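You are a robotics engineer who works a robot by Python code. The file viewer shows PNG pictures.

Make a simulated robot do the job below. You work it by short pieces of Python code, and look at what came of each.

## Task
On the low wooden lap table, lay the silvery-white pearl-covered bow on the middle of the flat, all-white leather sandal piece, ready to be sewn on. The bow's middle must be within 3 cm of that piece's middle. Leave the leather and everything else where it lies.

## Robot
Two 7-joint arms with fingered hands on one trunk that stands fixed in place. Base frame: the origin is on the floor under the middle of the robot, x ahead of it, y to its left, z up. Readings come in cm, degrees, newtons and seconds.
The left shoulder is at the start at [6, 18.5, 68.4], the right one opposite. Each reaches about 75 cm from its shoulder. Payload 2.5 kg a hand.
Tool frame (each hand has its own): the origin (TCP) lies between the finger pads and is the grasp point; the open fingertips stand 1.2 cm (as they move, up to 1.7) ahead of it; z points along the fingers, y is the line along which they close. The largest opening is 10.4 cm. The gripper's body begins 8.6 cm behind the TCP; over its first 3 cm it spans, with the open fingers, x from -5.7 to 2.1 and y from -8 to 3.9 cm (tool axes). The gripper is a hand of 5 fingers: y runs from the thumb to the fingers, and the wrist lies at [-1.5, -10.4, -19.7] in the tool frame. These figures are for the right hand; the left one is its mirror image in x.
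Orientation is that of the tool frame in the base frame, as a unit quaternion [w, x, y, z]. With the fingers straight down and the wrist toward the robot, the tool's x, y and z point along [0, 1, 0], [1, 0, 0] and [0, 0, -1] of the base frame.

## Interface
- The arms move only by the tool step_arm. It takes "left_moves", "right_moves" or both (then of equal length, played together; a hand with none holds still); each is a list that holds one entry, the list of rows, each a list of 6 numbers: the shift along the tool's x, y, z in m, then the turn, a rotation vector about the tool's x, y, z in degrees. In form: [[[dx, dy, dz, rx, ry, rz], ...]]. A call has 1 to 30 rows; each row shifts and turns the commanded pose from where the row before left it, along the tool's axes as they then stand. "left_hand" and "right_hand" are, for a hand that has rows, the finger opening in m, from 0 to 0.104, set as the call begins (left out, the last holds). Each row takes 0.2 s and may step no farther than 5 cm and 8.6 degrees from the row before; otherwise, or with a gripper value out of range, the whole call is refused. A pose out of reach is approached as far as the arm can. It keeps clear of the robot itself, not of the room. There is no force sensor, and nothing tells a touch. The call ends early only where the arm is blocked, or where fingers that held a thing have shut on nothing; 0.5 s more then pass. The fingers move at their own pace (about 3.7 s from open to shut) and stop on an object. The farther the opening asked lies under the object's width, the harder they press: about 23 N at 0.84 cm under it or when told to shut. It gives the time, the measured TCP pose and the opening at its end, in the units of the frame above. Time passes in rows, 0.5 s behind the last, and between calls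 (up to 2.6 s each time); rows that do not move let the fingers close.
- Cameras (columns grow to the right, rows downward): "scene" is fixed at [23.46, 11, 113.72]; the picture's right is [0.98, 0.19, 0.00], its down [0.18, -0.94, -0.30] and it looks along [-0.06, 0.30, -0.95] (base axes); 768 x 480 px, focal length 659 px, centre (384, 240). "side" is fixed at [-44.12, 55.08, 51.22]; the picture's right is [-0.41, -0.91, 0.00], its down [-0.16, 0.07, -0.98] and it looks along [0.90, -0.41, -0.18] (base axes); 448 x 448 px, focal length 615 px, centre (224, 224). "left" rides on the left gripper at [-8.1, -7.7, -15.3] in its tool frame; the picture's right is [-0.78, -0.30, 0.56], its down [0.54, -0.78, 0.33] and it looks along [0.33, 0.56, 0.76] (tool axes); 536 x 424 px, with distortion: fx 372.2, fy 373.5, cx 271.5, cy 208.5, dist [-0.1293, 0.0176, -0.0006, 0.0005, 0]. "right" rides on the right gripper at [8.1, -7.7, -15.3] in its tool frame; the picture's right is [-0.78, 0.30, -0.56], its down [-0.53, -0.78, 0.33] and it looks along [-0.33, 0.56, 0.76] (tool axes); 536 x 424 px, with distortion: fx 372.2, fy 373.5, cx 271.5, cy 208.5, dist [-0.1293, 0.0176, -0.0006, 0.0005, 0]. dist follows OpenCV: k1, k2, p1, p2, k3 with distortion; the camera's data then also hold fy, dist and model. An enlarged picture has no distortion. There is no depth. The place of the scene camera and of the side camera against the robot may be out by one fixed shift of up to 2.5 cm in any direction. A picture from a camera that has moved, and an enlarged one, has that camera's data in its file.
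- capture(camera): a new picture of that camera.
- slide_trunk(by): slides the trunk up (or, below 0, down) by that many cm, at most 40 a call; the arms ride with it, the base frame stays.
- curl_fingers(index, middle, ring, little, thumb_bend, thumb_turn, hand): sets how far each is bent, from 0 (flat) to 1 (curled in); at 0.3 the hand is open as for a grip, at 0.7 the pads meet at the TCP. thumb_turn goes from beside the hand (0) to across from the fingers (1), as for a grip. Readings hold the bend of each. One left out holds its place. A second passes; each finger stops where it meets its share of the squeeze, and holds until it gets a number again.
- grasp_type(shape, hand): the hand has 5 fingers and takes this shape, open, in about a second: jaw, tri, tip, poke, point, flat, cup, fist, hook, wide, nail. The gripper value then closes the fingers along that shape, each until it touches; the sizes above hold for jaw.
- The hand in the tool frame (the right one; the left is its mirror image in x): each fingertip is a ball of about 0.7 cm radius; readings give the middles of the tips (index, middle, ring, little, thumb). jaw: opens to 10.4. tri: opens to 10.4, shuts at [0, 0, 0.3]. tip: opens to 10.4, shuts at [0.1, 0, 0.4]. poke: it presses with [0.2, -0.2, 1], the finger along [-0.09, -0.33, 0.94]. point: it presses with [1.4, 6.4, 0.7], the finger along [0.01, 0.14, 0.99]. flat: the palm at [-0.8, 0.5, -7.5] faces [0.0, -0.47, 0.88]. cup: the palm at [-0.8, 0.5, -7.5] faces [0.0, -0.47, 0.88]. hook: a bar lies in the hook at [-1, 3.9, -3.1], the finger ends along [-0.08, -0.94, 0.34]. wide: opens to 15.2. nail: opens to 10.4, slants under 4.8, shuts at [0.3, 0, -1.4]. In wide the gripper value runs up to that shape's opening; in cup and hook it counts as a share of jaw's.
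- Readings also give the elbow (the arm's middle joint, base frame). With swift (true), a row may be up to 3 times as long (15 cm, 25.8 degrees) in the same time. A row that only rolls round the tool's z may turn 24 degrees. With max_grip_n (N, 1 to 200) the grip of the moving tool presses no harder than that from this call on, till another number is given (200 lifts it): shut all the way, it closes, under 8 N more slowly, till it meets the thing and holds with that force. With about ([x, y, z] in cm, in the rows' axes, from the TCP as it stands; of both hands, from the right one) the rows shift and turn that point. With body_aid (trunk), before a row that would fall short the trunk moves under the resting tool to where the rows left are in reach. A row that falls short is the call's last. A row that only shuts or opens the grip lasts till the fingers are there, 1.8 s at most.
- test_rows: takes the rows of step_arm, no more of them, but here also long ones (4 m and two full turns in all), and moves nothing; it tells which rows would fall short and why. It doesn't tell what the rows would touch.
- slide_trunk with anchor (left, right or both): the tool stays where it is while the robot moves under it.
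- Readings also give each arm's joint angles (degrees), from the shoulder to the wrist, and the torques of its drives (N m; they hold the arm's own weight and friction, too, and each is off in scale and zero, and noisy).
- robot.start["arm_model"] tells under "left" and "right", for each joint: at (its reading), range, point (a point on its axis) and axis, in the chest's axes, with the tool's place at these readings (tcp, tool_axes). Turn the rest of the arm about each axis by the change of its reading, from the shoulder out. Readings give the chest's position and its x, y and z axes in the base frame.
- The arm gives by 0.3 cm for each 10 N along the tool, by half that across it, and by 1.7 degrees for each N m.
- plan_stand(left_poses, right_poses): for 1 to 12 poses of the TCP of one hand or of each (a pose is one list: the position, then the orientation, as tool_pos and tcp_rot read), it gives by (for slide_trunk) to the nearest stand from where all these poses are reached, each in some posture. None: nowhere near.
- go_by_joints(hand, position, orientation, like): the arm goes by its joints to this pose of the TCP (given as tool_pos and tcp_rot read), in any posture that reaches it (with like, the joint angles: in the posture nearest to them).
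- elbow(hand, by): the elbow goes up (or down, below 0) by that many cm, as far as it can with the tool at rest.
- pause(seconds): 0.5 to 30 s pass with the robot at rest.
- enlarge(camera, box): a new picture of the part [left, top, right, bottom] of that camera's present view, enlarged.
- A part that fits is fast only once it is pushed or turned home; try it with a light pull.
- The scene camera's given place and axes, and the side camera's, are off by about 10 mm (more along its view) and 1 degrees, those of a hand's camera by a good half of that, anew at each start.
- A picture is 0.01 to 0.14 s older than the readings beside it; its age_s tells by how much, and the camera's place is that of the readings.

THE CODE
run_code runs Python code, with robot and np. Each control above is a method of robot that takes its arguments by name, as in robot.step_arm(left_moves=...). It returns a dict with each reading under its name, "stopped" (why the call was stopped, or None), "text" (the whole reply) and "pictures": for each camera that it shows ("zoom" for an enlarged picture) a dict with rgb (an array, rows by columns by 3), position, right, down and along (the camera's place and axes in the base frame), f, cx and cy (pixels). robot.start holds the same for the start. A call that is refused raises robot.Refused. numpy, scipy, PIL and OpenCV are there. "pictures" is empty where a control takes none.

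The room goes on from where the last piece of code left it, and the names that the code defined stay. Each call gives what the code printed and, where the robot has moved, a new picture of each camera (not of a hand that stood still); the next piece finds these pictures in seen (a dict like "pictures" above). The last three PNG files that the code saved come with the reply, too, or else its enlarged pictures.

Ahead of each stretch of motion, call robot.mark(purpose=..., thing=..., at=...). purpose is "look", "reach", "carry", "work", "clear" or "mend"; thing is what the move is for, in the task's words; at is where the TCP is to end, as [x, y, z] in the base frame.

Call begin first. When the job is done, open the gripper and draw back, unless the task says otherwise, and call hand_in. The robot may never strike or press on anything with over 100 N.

Request:
begin()

```text
The code runs in /workdir/runs/start0.
time_s: 0.0
left_tool_pos: [27.3, 36.51, 48.0]
left_tcp_rot: [-0.001, 0.707, 0.707, -0.001]
left_finger_gap: 10.34
left_shape: jaw
left_bend: [0.3, 0.3, 0.3, 0.3, 0.3, 0.97]
left_fingertips: [[-0.65, 5.84, 0.32], [1.09, 5.87, 0.38], [2.81, 6.04, 0.01], [4.34, 5.74, -1.92], [-0.05, -5.81, 0.2]]
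left_joint angles: [-38.4, 43.9, 64.5, 139.1, 71.6, -88.1, 5.6]
left_joint torques: [0.47, 5.29, 3.55, 1.22, -0.12, 0.77, 0.02]
left_elbow: [-4.53, 38.71, 53.66]
right_tool_pos: [43.9, 1.72, 51.1]
right_tcp_rot: [-0.001, 0.707, 0.707, -0.002]
right_finger_gap: 10.35
right_shape: jaw
right_bend: [0.3, 0.3, 0.3, 0.3, 0.3, 0.97]
right_fingertips: [[0.61, 5.83, 0.25], [-1.06, 5.89, 0.41], [-2.8, 5.92, 0.07], [-4.37, 5.72, -1.92], [-0.07, -5.89, 0.15]]
right_joint angles: [98.0, 19.0, -93.2, 110.6, -120.2, 88.1, -87.1]
right_joint torques: [9.82, 0.49, 4.88, -1.23, -0.76, 0.07, 0.05]
right_elbow: [31.85, -25.34, 71.79]
trunk travel left (down, up): [-23.9, 61.1]
chest position: [0.2, 0.15, 68.43]
chest axes: [[1.0, -0.0002, -0.0024], [0.0002, 1.0, -0.0016], [0.0024, 0.0016, 1.0]]
at 0 s; pictures: scene, right, left, side
```

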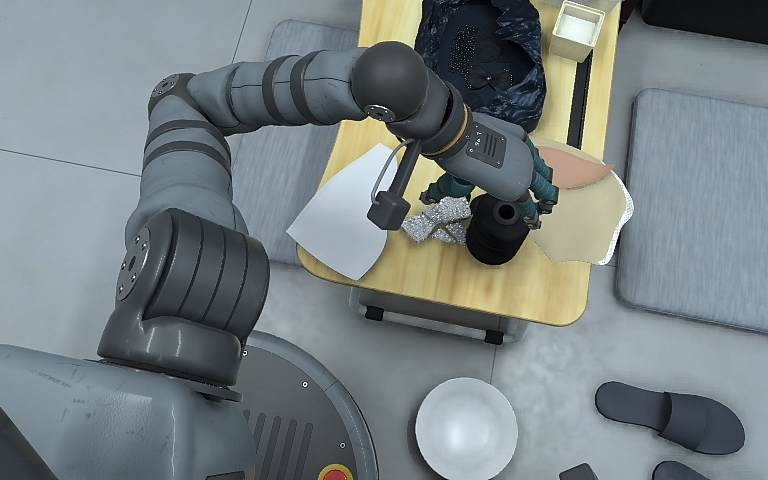

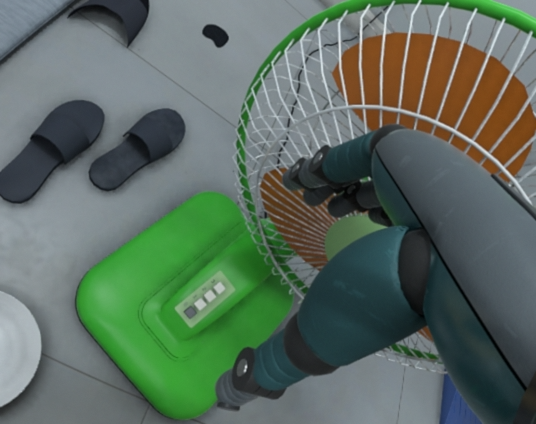

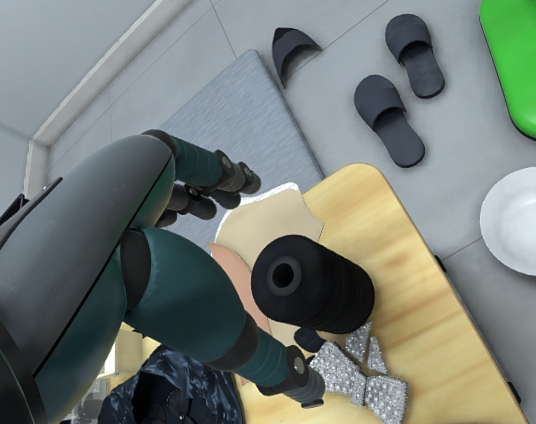

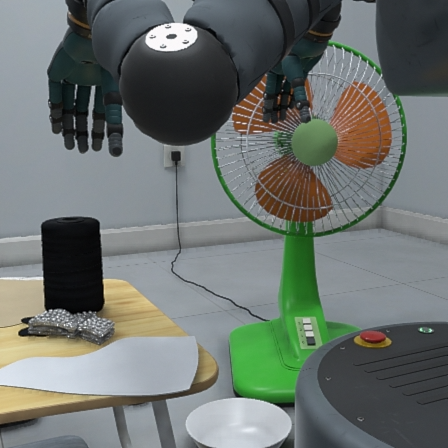

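```python
from PIL import Image
print(robot.start.keys())
for k,v in robot.start['pictures'].items():
    print(k,{a:b for a,b in v.items() if a!='rgb'})
print(robot.start['arm_model']['left'])
z1=robot.enlarge(camera='scene',box=[380,170,508,270])
z2=robot.enlarge(camera='left',box=[280,300,430,424])
z3=robot.enlarge(camera='side',box=[0,280,140,380])
for i,z in enumerate((z1,z2,z3)):
    p=z['pictures']['zoom']
    print({a:b for a,b in p.items() if a!='rgb'},p['rgb'].shape)
    Image.fromarray(p['rgb']).save(f'z{i}.png')
```

```text
dict_keys(['stopped', 'text', 'time_s', 'left_tool_pos', 'left_tcp_rot', 'left_finger_gap', 'left_shape', 'left_bend', 'left_fingertips', 'left_joint angles', 'left_joint torques', 'left_elbow', 'right_tool_pos', 'right_tcp_rot', 'right_finger_gap', 'right_shape', 'right_bend', 'right_fingertips', 'right_joint angles', 'right_joint torques', 'right_elbow', 'trunk travel left (down, up)', 'chest position', 'chest axes', 'pictures', 'arm_model'])
scene {'position': array([ 23.46,  11.  , 113.72]), 'right': array([0.9822, 0.1879, 0.    ]), 'down': array([ 0.1789, -0.9354, -0.3049]), 'along': array([-0.0573,  0.2994, -0.9524]), 'f': 659.4, 'cx': 384.0, 'cy': 240.0, 'age_s': 0.116}
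right {'position': array([36.47,  9.84, 66.25]), 'right': array([ 0.2976, -0.7751,  0.5574]), 'down': array([-0.7778, -0.5353, -0.3292]), 'along': array([ 0.5536, -0.3356, -0.7622]), 'f': 372.2, 'cx': 271.5, 'cy': 208.5, 'fy': 373.5, 'dist': array([-0.1293,  0.0176, -0.0006,  0.0005,  0.    ]), 'model': 'radial', 'age_s': 0.103}
left {'position': array([19.46, 28.33, 63.19]), 'right': array([-0.2963, -0.7754, -0.5575]), 'down': array([-0.7769,  0.5353, -0.3315]), 'along': array([ 0.5555,  0.3349, -0.7611]), 'f': 372.2, 'cx': 271.5, 'cy': 208.5, 'fy': 373.5, 'dist': array([-0.1293,  0.0176, -0.0006,  0.0005,  0.    ]), 'model': 'radial', 'age_s': 0.095}
side {'position': array([-44.12,  55.08,  51.22]), 'right': array([-0.4119, -0.9112,  0.    ]), 'down': array([-0.1624,  0.0734, -0.984 ]), 'along': array([ 0.8967, -0.4053, -0.1782]), 'f': 615.4, 'cx': 224.0, 'cy': 224.0, 'age_s': 0.1}
{'at': [-38.4, 43.9, 64.47, 139.12, 71.59, -88.08, 5.62], 'range': [[-66.0, 170.0], [-23.0, 147.0], [-147.0, 147.0], [2.0, 144.0], [-164.0, 164.0], [-115.0, 115.0], [-172.0, 172.0]], 'point': [[5.84, 12.37, 0.03], [5.84, 18.39, 0.04], [2.22, 24.01, -4.53], [-4.76, 38.43, -14.75], [2.39, 39.51, -10.46], [16.47, 37.79, -0.5], [19.8, 37.8, -4.88]], 'axis': [[0.0, -1.0, -0.0016], [0.7852, 0.001, -0.6193], [0.4462, -0.6943, 0.5646], [0.5234, -0.3092, -0.794], [-0.8125, 0.0996, -0.5744], [-0.0783, -0.995, -0.0618], [-0.6046, -0.0019, 0.7965]], 'slides': [False, False, False, False, False, False, False], 'tcp': [26.99, 36.33, -20.2], 'tool_axes': [[0.0003, 1.0, 0.0026], [1.0, -0.0003, 0.0035], [0.0035, 0.0026, -1.0]]}
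{'position': array([ 23.46,  11.  , 113.72]), 'right': array([0.9822, 0.1879, 0.    ]), 'down': array([ 0.1789, -0.9354, -0.3049]), 'along': array([-0.0573,  0.2994, -0.9524]), 'f': 3165.1, 'cx': 96.0, 'cy': 336.0, 'age_s': 0.116} (480, 768, 3)
{'position': array([19.46, 28.33, 63.19]), 'right': array([-0.2963, -0.7754, -0.5575]), 'down': array([-0.7769,  0.5353, -0.3315]), 'along': array([ 0.5555,  0.3349, -0.7611]), 'f': 1124.6, 'cx': -2.7, 'cy': -278.1, 'age_s': 0.095} (421, 536, 3)
{'position': array([-44.12,  55.08,  51.22]), 'right': array([-0.4119, -0.9112,  0.    ]), 'down': array([-0.1624,  0.0734, -0.984 ]), 'along': array([ 0.8967, -0.4053, -0.1782]), 'f': 1969.4, 'cx': 716.8, 'cy': -115.2, 'age_s': 0.1} (448, 448, 3)
at 0 s; pictures: z0.png, z1.png, z2.png
```

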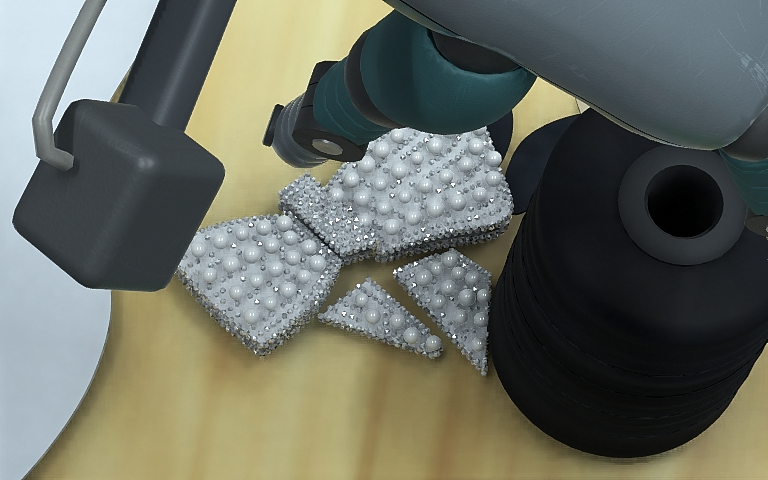

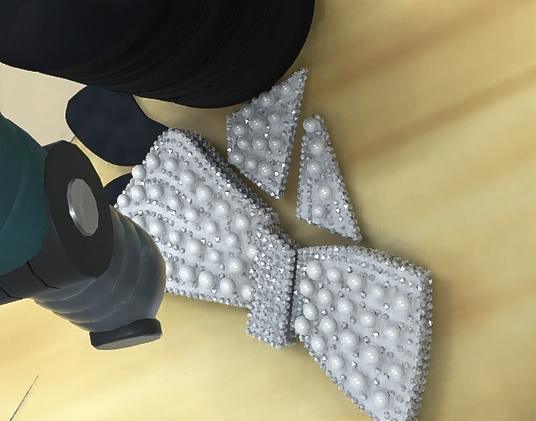

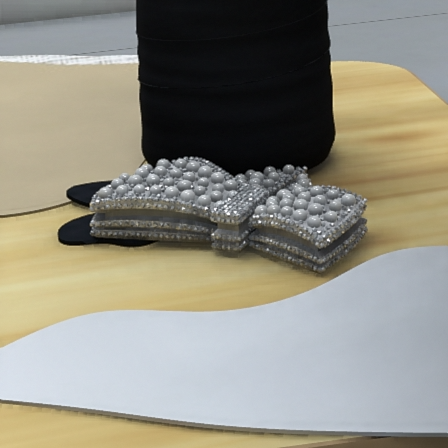

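```python
z4=robot.enlarge(camera='scene',box=[270,130,510,290])
z5=robot.enlarge(camera='side',box=[0,230,224,448])
z6=robot.enlarge(camera='side',box=[15,285,120,360])
for i,z in enumerate((z4,z5,z6)):
    p=z['pictures']['zoom']
    print({a:b for a,b in p.items() if a!='rgb'},p['rgb'].shape)
    im=Image.fromarray(p['rgb'])
    if i>0: im=im.resize((896,896),Image.LANCZOS)
    im.save(f'z{i}.png')
```

```text
{'position': array([ 23.46,  11.  , 113.72]), 'right': array([0.9822, 0.1879, 0.    ]), 'down': array([ 0.1789, -0.9354, -0.3049]), 'along': array([-0.0573,  0.2994, -0.9524]), 'f': 1978.2, 'cx': 366.0, 'cy': 330.0, 'age_s': 0.116} (480, 768, 3)
{'position': array([-44.12,  55.08,  51.22]), 'right': array([-0.4119, -0.9112,  0.    ]), 'down': array([-0.1624,  0.0734, -0.984 ]), 'along': array([ 0.8967, -0.4053, -0.1782]), 'f': 1230.9, 'cx': 448.0, 'cy': 0.0, 'age_s': 0.1} (448, 448, 3)
{'position': array([-44.12,  55.08,  51.22]), 'right': array([-0.4119, -0.9112,  0.    ]), 'down': array([-0.1624,  0.0734, -0.984 ]), 'along': array([ 0.8967, -0.4053, -0.1782]), 'f': 2625.9, 'cx': 891.7, 'cy': -196.3, 'age_s': 0.1} (448, 448, 3)
at 0 s; pictures: z0.png, z1.png, z2.png
```

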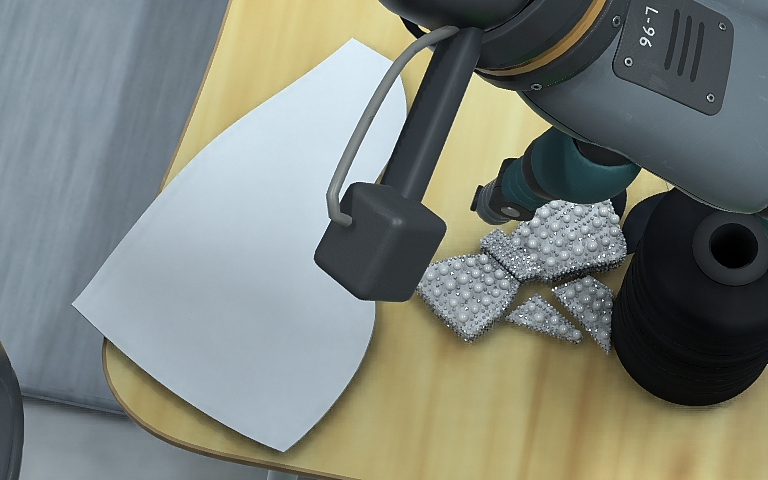

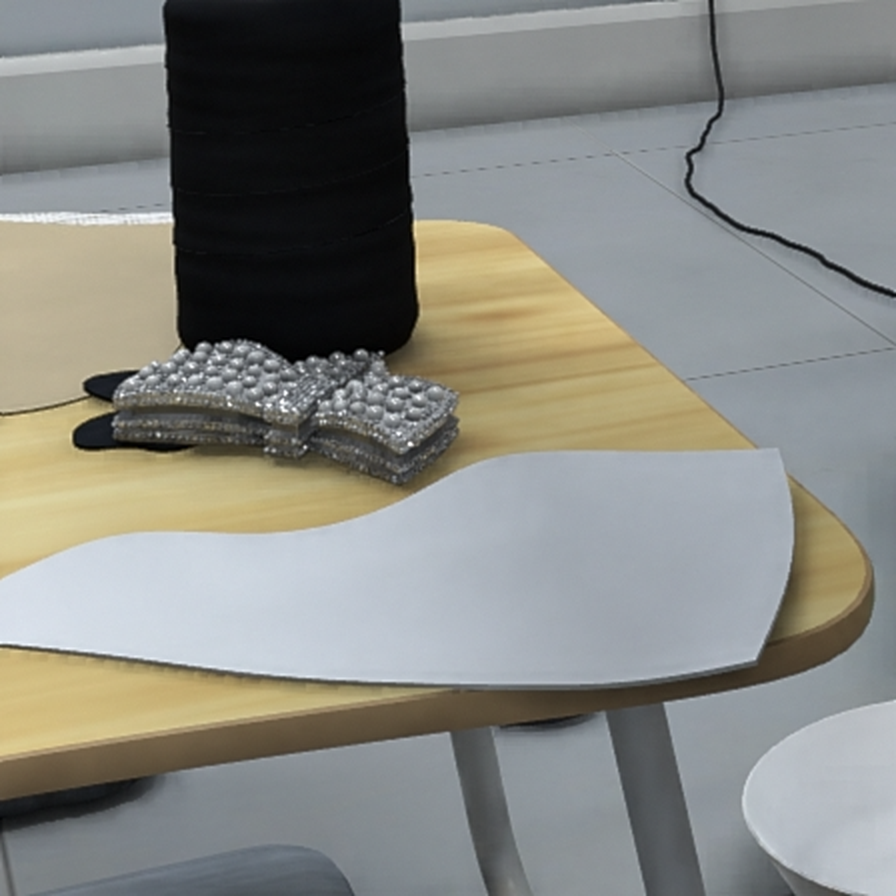

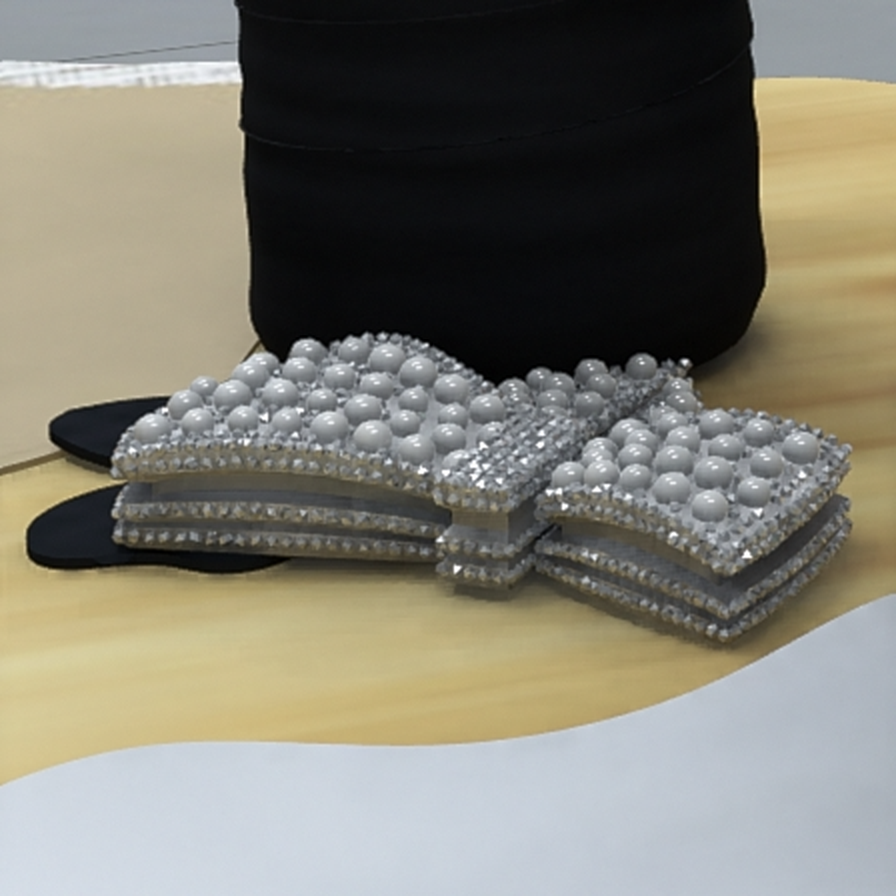

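```python
import cv2
from scipy.spatial.transform import Rotation as Rot
def ray(p,u,v):
    if 'dist' in p and p.get('dist') is not None:
        K=np.array([[p['f'],0,p['cx']],[0,p['fy'],p['cy']],[0,0,1]])
        x,y=cv2.undistortPoints(np.array([[[u,v]]],float),K,np.array(p['dist'])).ravel()
    else:
        x=(u-p['cx'])/p['f'];y=(v-p['cy'])/p['f']
    d=np.array(p['right'])*x+np.array(p['down'])*y+np.array(p['along'])
    return np.array(p['position'],float),d/np.linalg.norm(d)
def tri(*rs):
    A=np.zeros((3,3));b=np.zeros(3)
    for o,d in rs:
        M=np.eye(3)-np.outer(d,d);A+=M;b+=M@o
    X=np.linalg.solve(A,b)
    return X.round(2),[round(float(np.linalg.norm(np.cross(X-o,d))),2) for o,d in rs]
def onz(p,u,v,z):
    o,d=ray(p,u,v);return (o+d*(z-o[2])/d[2]).round(2)
def proj(p,X):
    X=np.atleast_2d(X)-p['position']
    x=X@p['right'];y=X@p['down'];z=X@p['along']
    x=x/z;y=y/z
    if 'dist' in p and p.get('dist') is not None:
        k1,k2,p1,p2,k3=p['dist'];r2=x*x+y*y;s=1+k1*r2+k2*r2*r2
        x,y=x*s+2*p1*x*y+p2*(r2+2*x*x),y*s+p1*(r2+2*y*y)+2*p2*x*y
    return np.c_[x*p['f']+p['cx'],y*p.get('fy',p['f'])+p['cy']]
S1=z1['pictures']['zoom'];L1=z2['pictures']['zoom'];D1=z6['pictures']['zoom'];S2=z4['pictures']['zoom'];D2=z5['pictures']['zoom']
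print('tail tip',tri(ray(S1,487,373),ray(L1,305,69)),tri(ray(S1,487,373),ray(L1,305,69),ray(D1,686/2,364/2)))
print('tail pearl',tri(ray(S1,433,345),ray(L1,313,125)))
print('wing corner',tri(ray(S1,258,349),ray(L1,427,272)),tri(ray(S1,258,349),ray(L1,427,272),ray(D1,848/2,447/2)))
print('knot corner',tri(ray(S1,281,201),ray(L1,281,346)),tri(ray(S1,281,201),ray(L1,281,346),ray(D1,503/2,495/2)))
print('knot corner2',tri(ray(S1,305,176),ray(L1,248,333)),tri(ray(S1,305,176),ray(L1,248,333),ray(D1,440/2,487/2)))
print('leather c1',tri(ray(S2,283,451),ray(D2,778/2,449/2)))
print('leather c2',tri(ray(S2,73,304),ray(D2,757/2,661/2)))
for z in (z1,):
    Image.fromarray(S1['rgb']).crop((150,90,560,400)).resize((1230,930),Image.LANCZOS).save('a.png')
Image.fromarray(L1['rgb']).resize((1072,842),Image.LANCZOS).save('b.png')
```

```text
tail tip (array([29.9 , 41.46, 18.69]), [0.51, 0.51]) (array([28.8 , 39.22, 26.63]), [0.7, 0.98, 0.4])
tail pearl (array([28.17, 42.49, 17.41]), [0.5, 0.5])
wing corner (array([22.33, 40.31, 20.2 ]), [0.78, 0.78]) (array([22.23, 38.4 , 27.45]), [0.69, 1.0, 0.44])
knot corner (array([22.46, 53.86, -0.77]), [0.18, 0.18]) (array([21.99, 43.1 , 27.51]), [0.78, 0.98, 0.38])
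knot corner2 (array([23.19, 52.56,  5.75]), [0.2, 0.2]) (array([22.57, 43.89, 27.57]), [0.76, 0.93, 0.29])
leather c1 (array([15.6 , 31.76, 27.18]), [0.13, 0.13])
leather c2 (array([ 4.55, 36.79, 26.75]), [0.26, 0.26])
at 0 s; pictures: a.png, b.png
```

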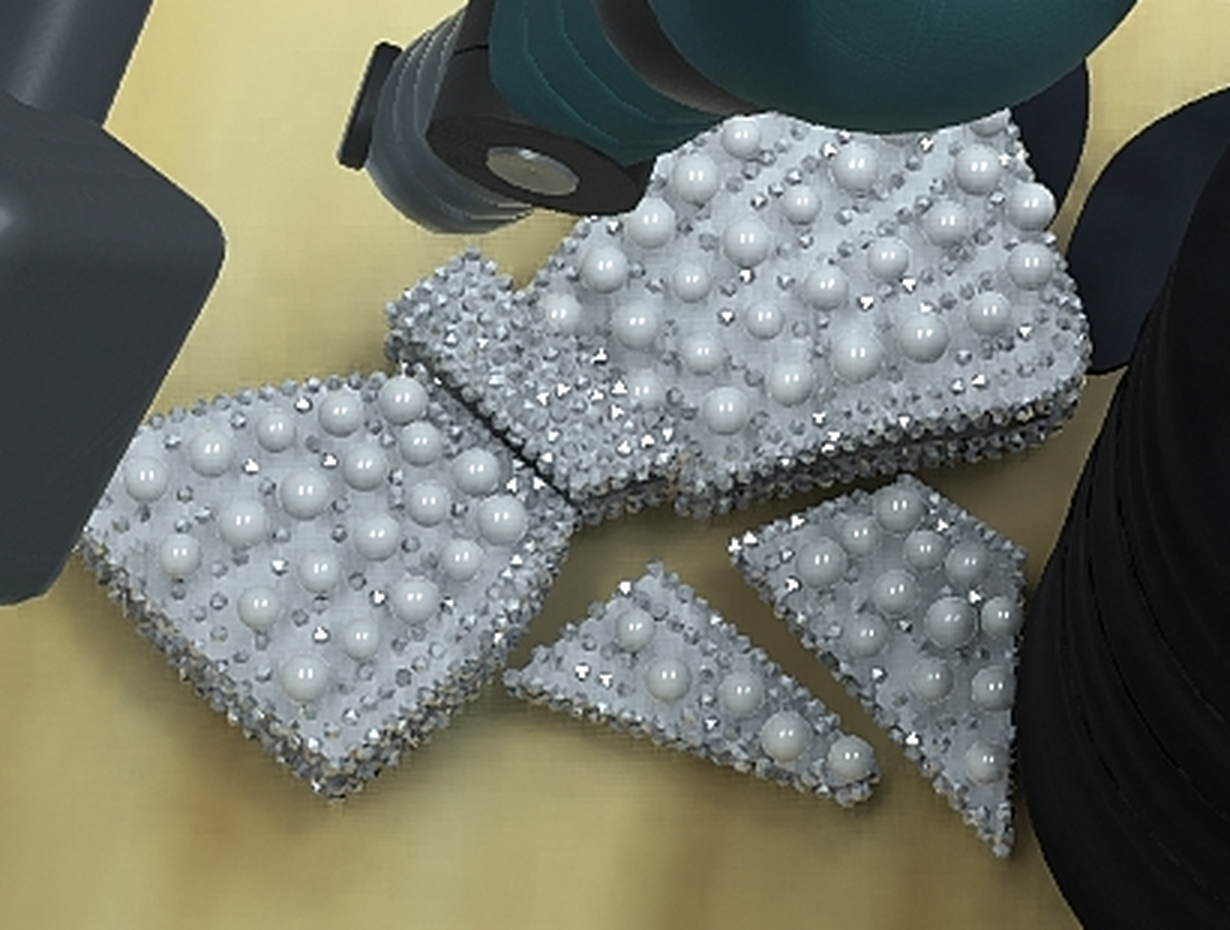

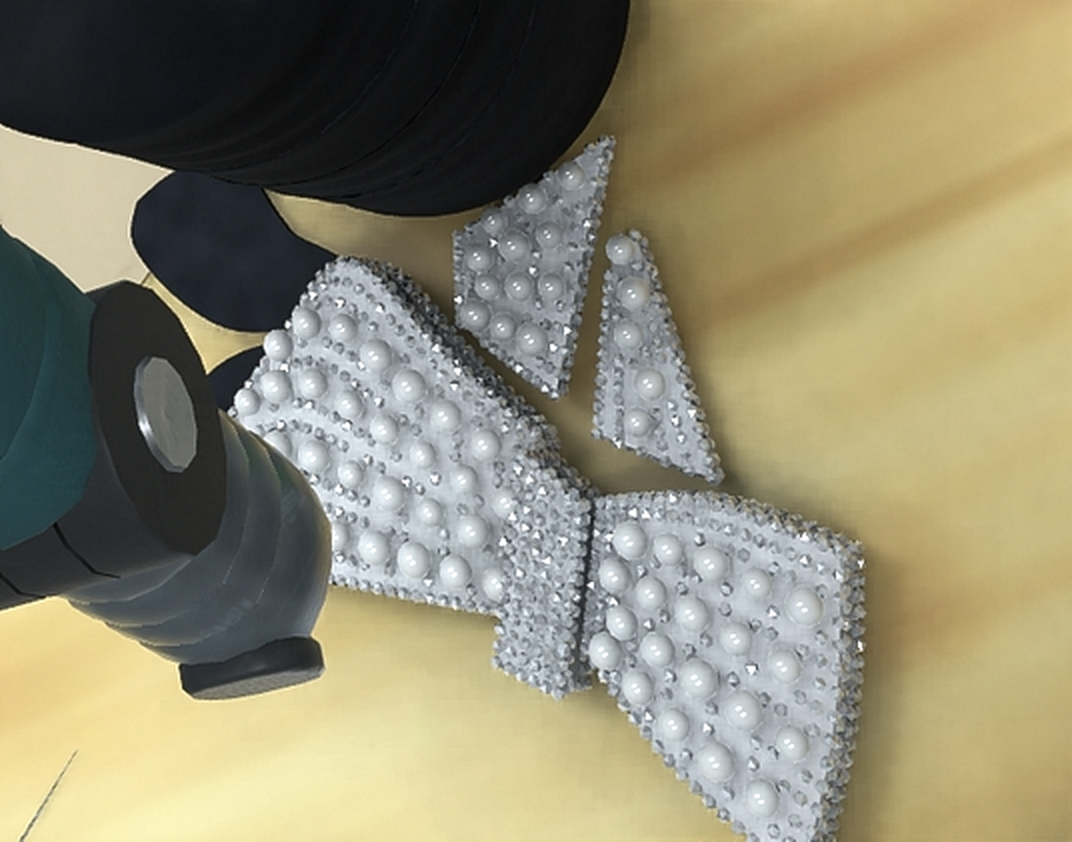

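```python
from PIL import ImageDraw
def Rq(q): return Rot.from_quat([q[1],q[2],q[3],q[0]]).as_matrix()
def tips(st,h='left'):
    return np.array(st[h+'_tool_pos'])+np.array(st[h+'_fingertips'])@Rq(st[h+'_tcp_rot']).T
def draw(p,pts,name,sc=2,rad=0.7):
    im=Image.fromarray(p['rgb']);im=im.resize((int(im.width*sc),int(im.height*sc)),Image.LANCZOS)
    d=ImageDraw.Draw(im)
    for X,(u,v) in zip(pts,proj(p,pts)):
        r=rad*p['f']/((X-p['position'])@p['along'])*sc
        if r>0:
            d.ellipse([u*sc-r,v*sc-r,u*sc+r,v*sc+r],outline='red')
            d.ellipse([u*sc-1,v*sc-1,u*sc+1,v*sc+1],fill='red')
    im.save(name)
T=np.r_[tips(robot.start),tips(robot.start,'right')]
print(T)
a=robot.enlarge(camera='scene',box=[405,140,575,246])['pictures']['zoom']
b=robot.enlarge(camera='side',box=[30,60,150,180])['pictures']['zoom']
c=robot.enlarge(camera='left',box=[100,130,400,424])['pictures']['zoom']
draw(a,T,'a.png',1.5);draw(b,T,'b.png');draw(c,T,'c.png')
```

```text
[[33.1390714  35.86       47.6634808 ]
 [33.16890155 37.6        47.60339618]
 [33.33994754 39.32       47.97291379]
 [33.04540842 40.85       49.90375473]
 [21.48945748 36.46       47.81643641]
 [49.72888487  2.32962829 50.8244015 ]
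 [49.78821042  0.65940347 50.66651058]
 [49.81965808 -1.08011397 51.00884098]
 [49.62810868 -2.64729711 53.00189036]
 [38.00941675  1.64980558 50.97509331]]
at 0 s; pictures: a.png, b.png, c.png
```

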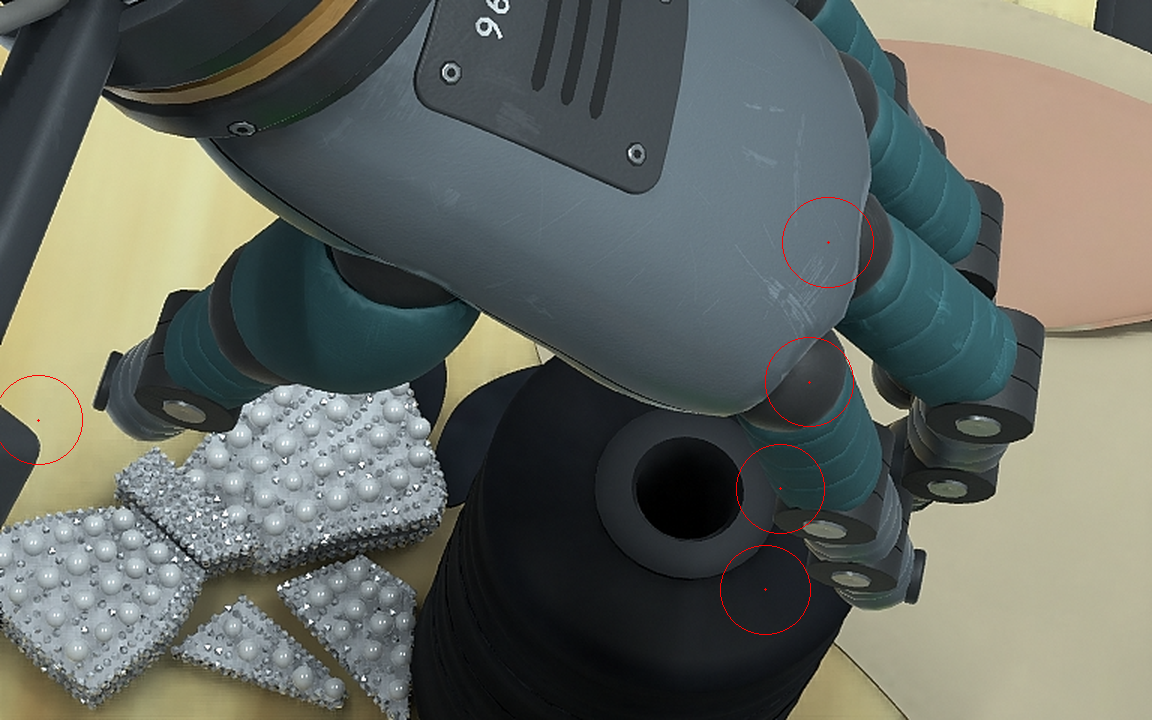

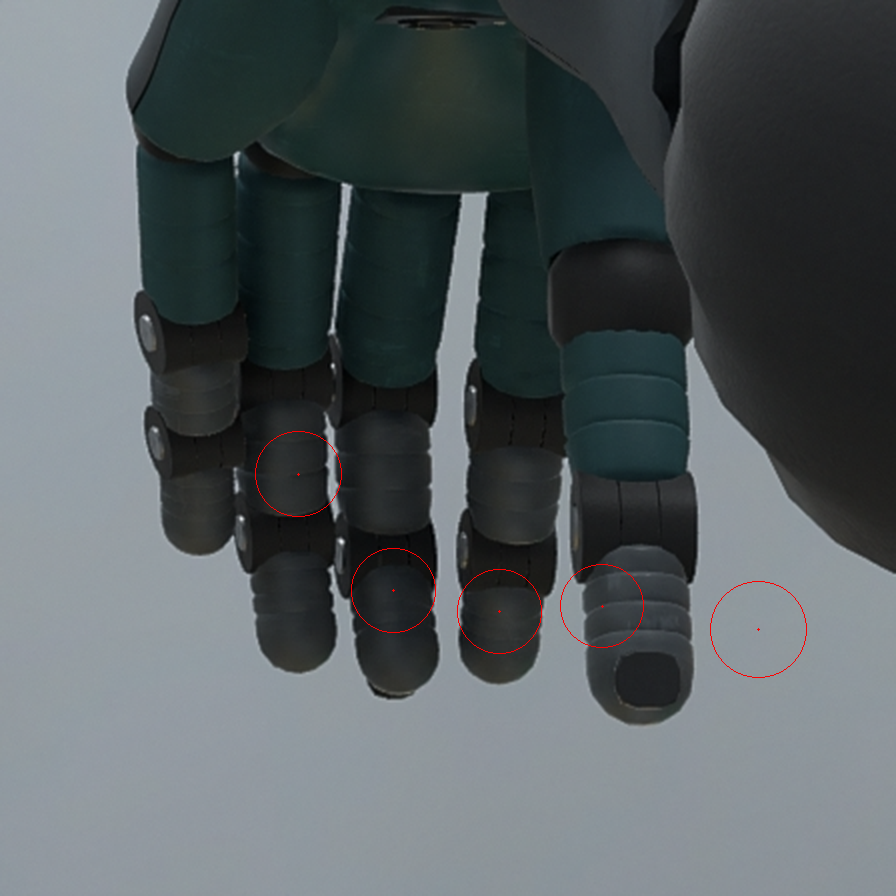

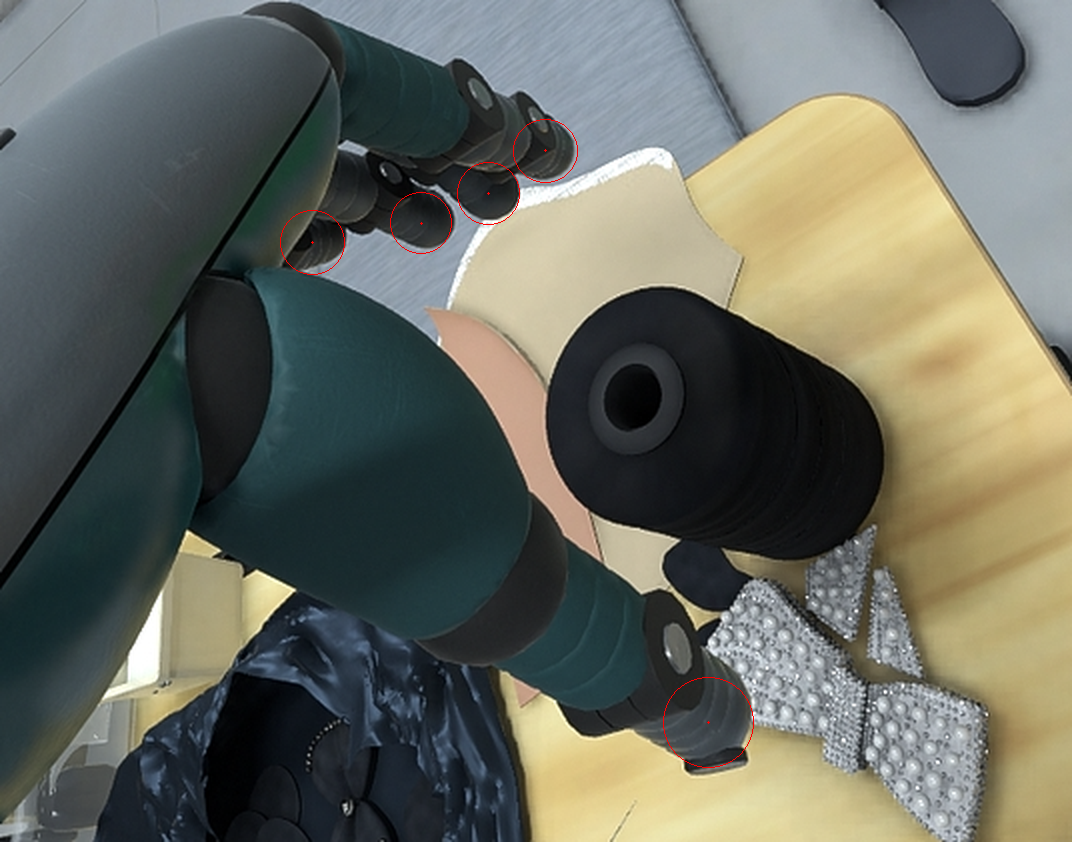

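```python
A_,B_,C_=a,b,c
b2=robot.enlarge(camera='side',box=[250,60,330,140])['pictures']['zoom']
draw(b2,T,'a.png')
b3=robot.enlarge(camera='side',box=[50,290,125,355])['pictures']['zoom']
Image.fromarray(b3['rgb']).resize((1344,1344),Image.LANCZOS).save('b.png')
c2=robot.enlarge(camera='left',box=[315,315,415,410])['pictures']['zoom']
print(c2['rgb'].shape)
Image.fromarray(c2['rgb']).resize((c2['rgb'].shape[1]*2,c2['rgb'].shape[0]*2),Image.LANCZOS).save('c.png')
```

```text
(421, 536, 3)
at 0 s; pictures: a.png, b.png, c.png
```

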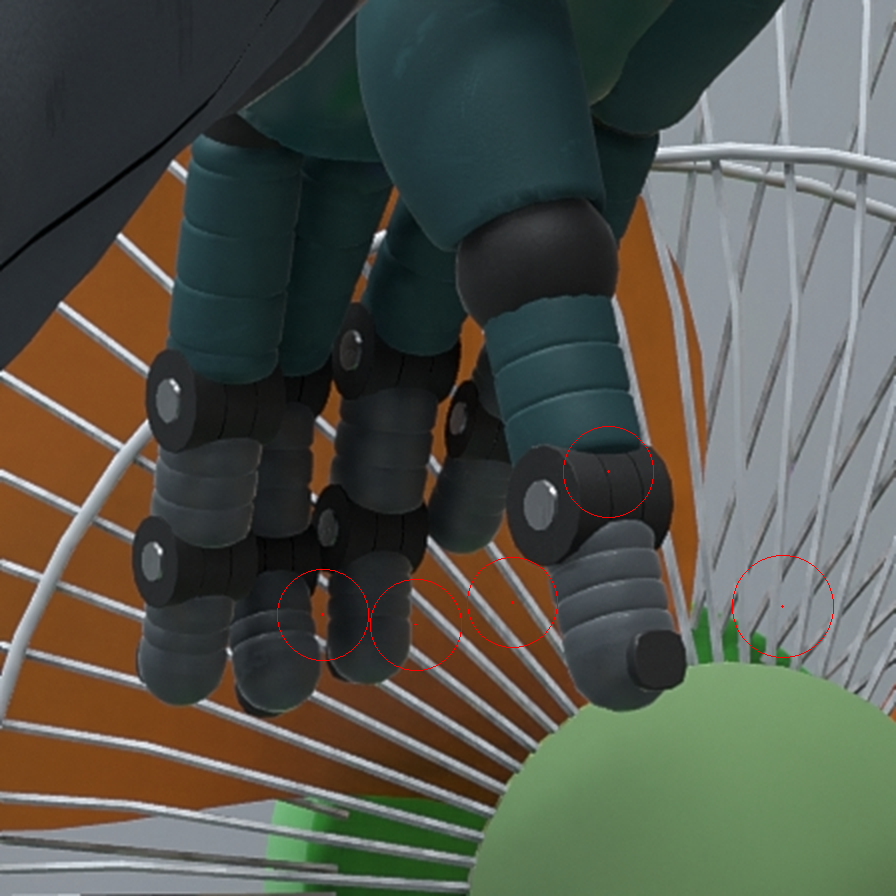

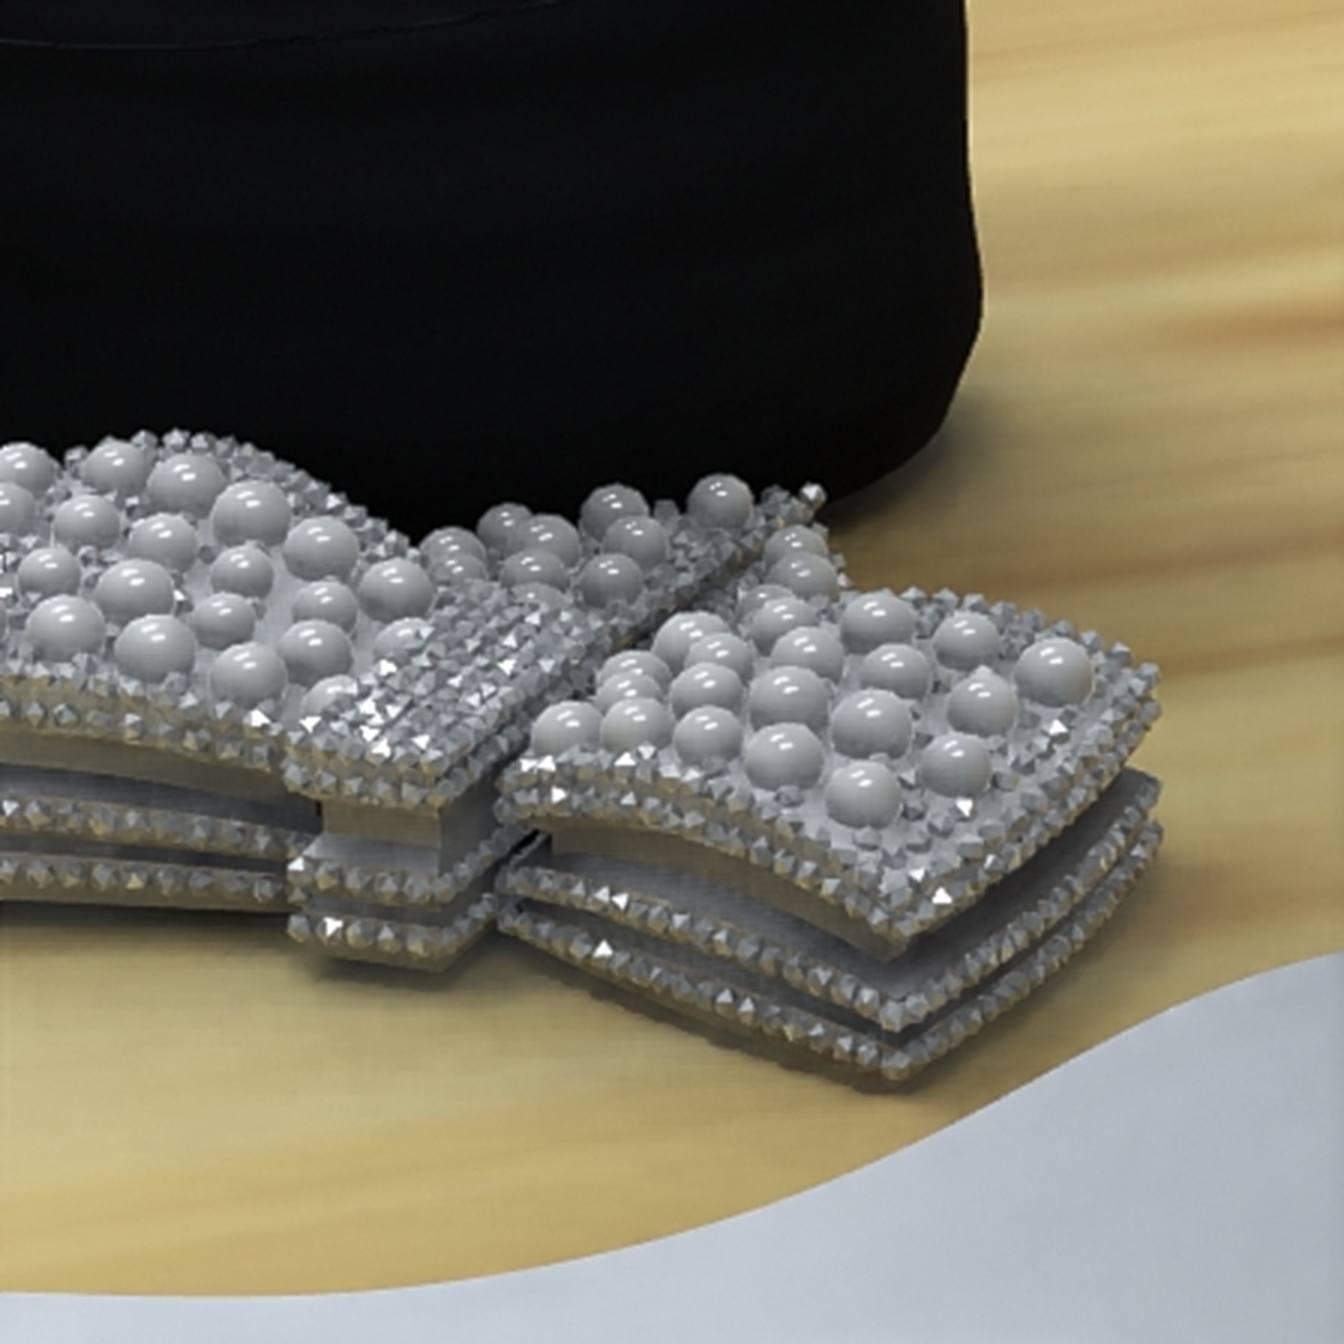

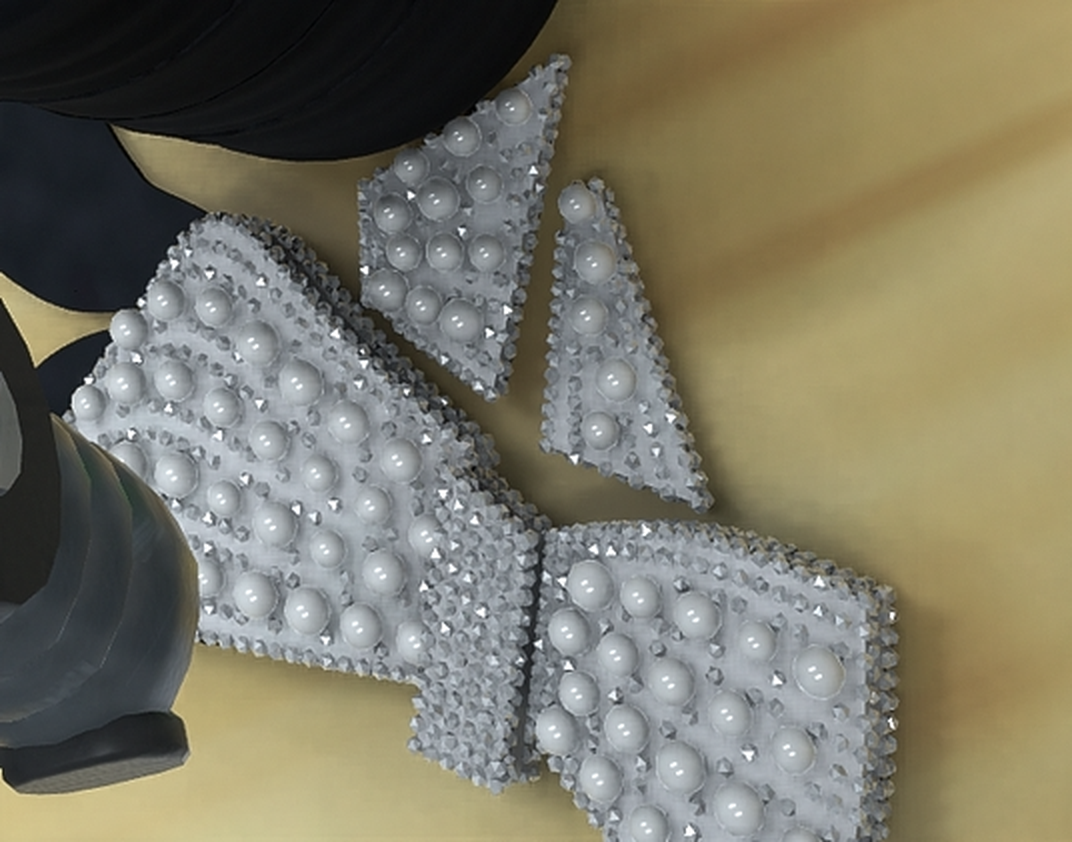

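```python
from scipy.optimize import least_squares
sc_=lambda u,v:('scene',S1,150+u/3,90+v/3)
lc=lambda u,v:('left',c2,u/2,v/2)
l1=lambda u,v:('left',L1,u/2,v/2)
sd=lambda u,v:('side',b3,u/3,v/3)
ties={'P1':[sc_(304,676),lc(818,670),sd(1056,675)],
'P2':[sc_(146,478),l1(762,797),sd(864,795)],
'P3':[sc_(180,555),l1(792,744),sd(955,765)],
'P4':[sc_(986,762),lc(513,105),sd(721,503)],
'P5':[sc_(849,759),lc(577,201),sd(797,555)],
'P6':[sc_(785,736),lc(595,260),sd(805,583)],
'P7':[sc_(725,410),lc(401,459),sd(396,592)],
'P8':[sc_(790,381),lc(347,422),sd(321,550)],
'P9':[sc_(856,355),lc(300,382),sd(252,515)],
'P10':[sc_(923,338),lc(257,342),sd(186,487)],
'P11':[sc_(402,398),lc(557,730),sd(570,738)],
'c1':[('scene',S2,283,451),('side',D2,778/2,449/2)],
'c2':[('scene',S2,73,304),('side',D2,757/2,661/2)]}
known=[(T[4],'scene',A_,148/1.5,397/1.5),(T[0],'scene',A_,872/1.5,567/1.5)]
for i,(u,v) in enumerate([(499,643),(397,652),(296,632),(200,515),(640,675)]): known.append((T[i],'side',B_,u/2,v/2))
for i,(u,v) in enumerate([(182,662),(276,669),(369,641),(468,512),(622,660)]): known.append((T[5+i],'side',b2,u/2,v/2))
for i,(u,v) in enumerate([(545,152),(489,191),(422,221),(313,240),(708,720)]): known.append((T[i],'left',C_,u/2,v/2))
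def corr(p,e):
    q=dict(p);M=np.c_[p['right'],p['down'],p['along']]
    q['position']=p['position']+M@e[:3]
    M2=M@Rot.from_rotvec(np.radians(e[3:])).as_matrix()
    q['right'],q['down'],q['along']=M2.T
    return q
def solve():
    names=list(ties)
    X0=np.array([tri(*[ray(*o[1:]) for o in ties[n]])[0] for n in names])
    def res(x):
        E={'scene':x[:6],'side':x[6:12],'left':x[12:18]}
        r=[*(x[:3]/1.5),*(x[3:6]/0.8),*(x[6:9]/1.5),*(x[9:12]/0.8),*(x[12:15]/0.4),*(x[15:18]/0.45)]
        for X,cn,p,u,v in known:
            o,d=ray(corr(p,E[cn]),u,v);r+=list(np.cross(X-o,d)/0.1)
        for n,X in zip(names,x[18:].reshape(-1,3)):
            for cn,p,u,v in ties[n]:
                o,d=ray(corr(p,E[cn]),u,v);r+=list(np.cross(X-o,d)/0.05)
        return np.array(r)
    s=least_squares(res,np.r_[np.zeros(18),X0.ravel()])
    x=s.x;print(s.cost,x[:18].reshape(3,6).round(2))
    P=dict(zip(names,x[18:].reshape(-1,3).round(2)))
    return {'scene':x[:6],'side':x[6:12],'left':x[12:18]},P
E,P=solve()
for k,v in P.items():print(k,v)
def R_(o): return ray(corr(o[1],E[o[0]]),o[2],o[3])
def Z_(o,z): return onz(corr(o[1],E[o[0]]),o[2],o[3],z)
k1=tri(R_(sc_(393,325)),R_(lc(497,785)),R_(sd(440,768)));print('knot top corner',k1)
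def zat(o,xy):
    p,d=R_(o);t=((np.array(xy[:2])-p[:2])@d[:2])/(d[:2]@d[:2]);return (p+t*d).round(2)
print('knot bottom',zat(sd(440,972),k1[0]))
w=tri(R_(sc_(82,535)),R_(sd(895,905)));print('wing corner',w,zat(sd(895,1092),w[0]))
print('tail tip',tri(R_(sc_(1003,848)),R_(lc(562,60)),R_(sd(812,494))))
```

```text
7.207671292770535 [[-0.97  0.08 -0.95 -0.33 -0.66 -0.49]
 [ 1.08 -0.36 -0.69  0.12  0.51  0.31]
 [-0.16 -0.02 -0.2  -0.08  0.5  -0.31]]
P1 [20.72 38.26 28.52]
P2 [18.86 39.91 28.58]
P3 [19.31 39.23 28.52]
P4 [27.24 38.93 27.79]
P5 [25.96 38.71 27.78]
P6 [25.32 38.81 27.79]
P7 [24.17 41.69 28.5 ]
P8 [24.73 42.06 28.67]
P9 [25.3  42.39 28.78]
P10 [25.89 42.69 28.83]
P11 [21.11 41.23 28.43]
c1 [13.91 30.61 27.97]
c2 [ 2.84 35.64 27.56]
knot top corner (array([20.87, 42.05, 28.43]), [0.09, 0.06, 0.03])
knot bottom [20.89 42.14 27.12]
wing corner (array([18.4 , 39.65, 27.94]), [0.22, 0.22]) [18.46 39.9  26.82]
tail tip (array([27.53, 38.2 , 27.64]), [0.04, 0.04, 0.04])
at 0 s; pictures: none, as the robot has not moved
```

```python
def ortho(p,z,x0,x1,y0,y1,s,name,grid=1,pts=None):
    xs=x0+np.arange(int((x1-x0)*s))/s;ys=y1-np.arange(int((y1-y0)*s))/s
    XX,YY=np.meshgrid(xs,ys)
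    uv=proj(p,np.c_[XX.ravel(),YY.ravel(),np.full(XX.size,z)]).astype(np.float32).reshape(*XX.shape,2)-0.5
    im=Image.fromarray(cv2.remap(p['rgb'],uv[...,0],uv[...,1],cv2.INTER_CUBIC));d=ImageDraw.Draw(im,'RGBA')
    for x in range(int(np.ceil(x0)),int(x1)+1,grid):
        d.line([(x-x0)*s,0,(x-x0)*s,im.height],fill=(255,0,0,70));d.text(((x-x0)*s+2,2),str(x),fill='red')
    for y in range(int(np.ceil(y0)),int(y1)+1,grid):
        d.line([0,(y1-y)*s,im.width,(y1-y)*s],fill=(255,0,0,70));d.text((2,(y1-y)*s+2),str(y),fill='red')
    if pts is not None:
        for X in pts:
            u,v=(X[0]-x0)*s,(y1-X[1])*s;r=0.7*s;d.ellipse([u-r,v-r,u+r,v+r],outline='lime',width=2)
    im.save(name)
ortho(corr(S1,E['scene']),28.3,16,36,34,49,55,'a.png')
S3=robot.enlarge(camera='scene',box=[270,110,590,310])['pictures']['zoom']
ortho(corr(S3,E['scene']),27.3,0,42,27,56,28,'b.png',2)
ortho(corr(D2,E['side']),27.3,0,42,27,56,28,'c.png',2)
sp=tri(R_(('scene',S1,685,202)),R_(('left',C_,634/2,397/2)),R_(('side',robot.start['pictures']['side'],70,219)));print('spool top',sp)
```

```text
spool top (array([31.14, 40.04, 38.91]), [0.02, 0.06, 0.05])
at 0 s; pictures: a.png, b.png, c.png
```

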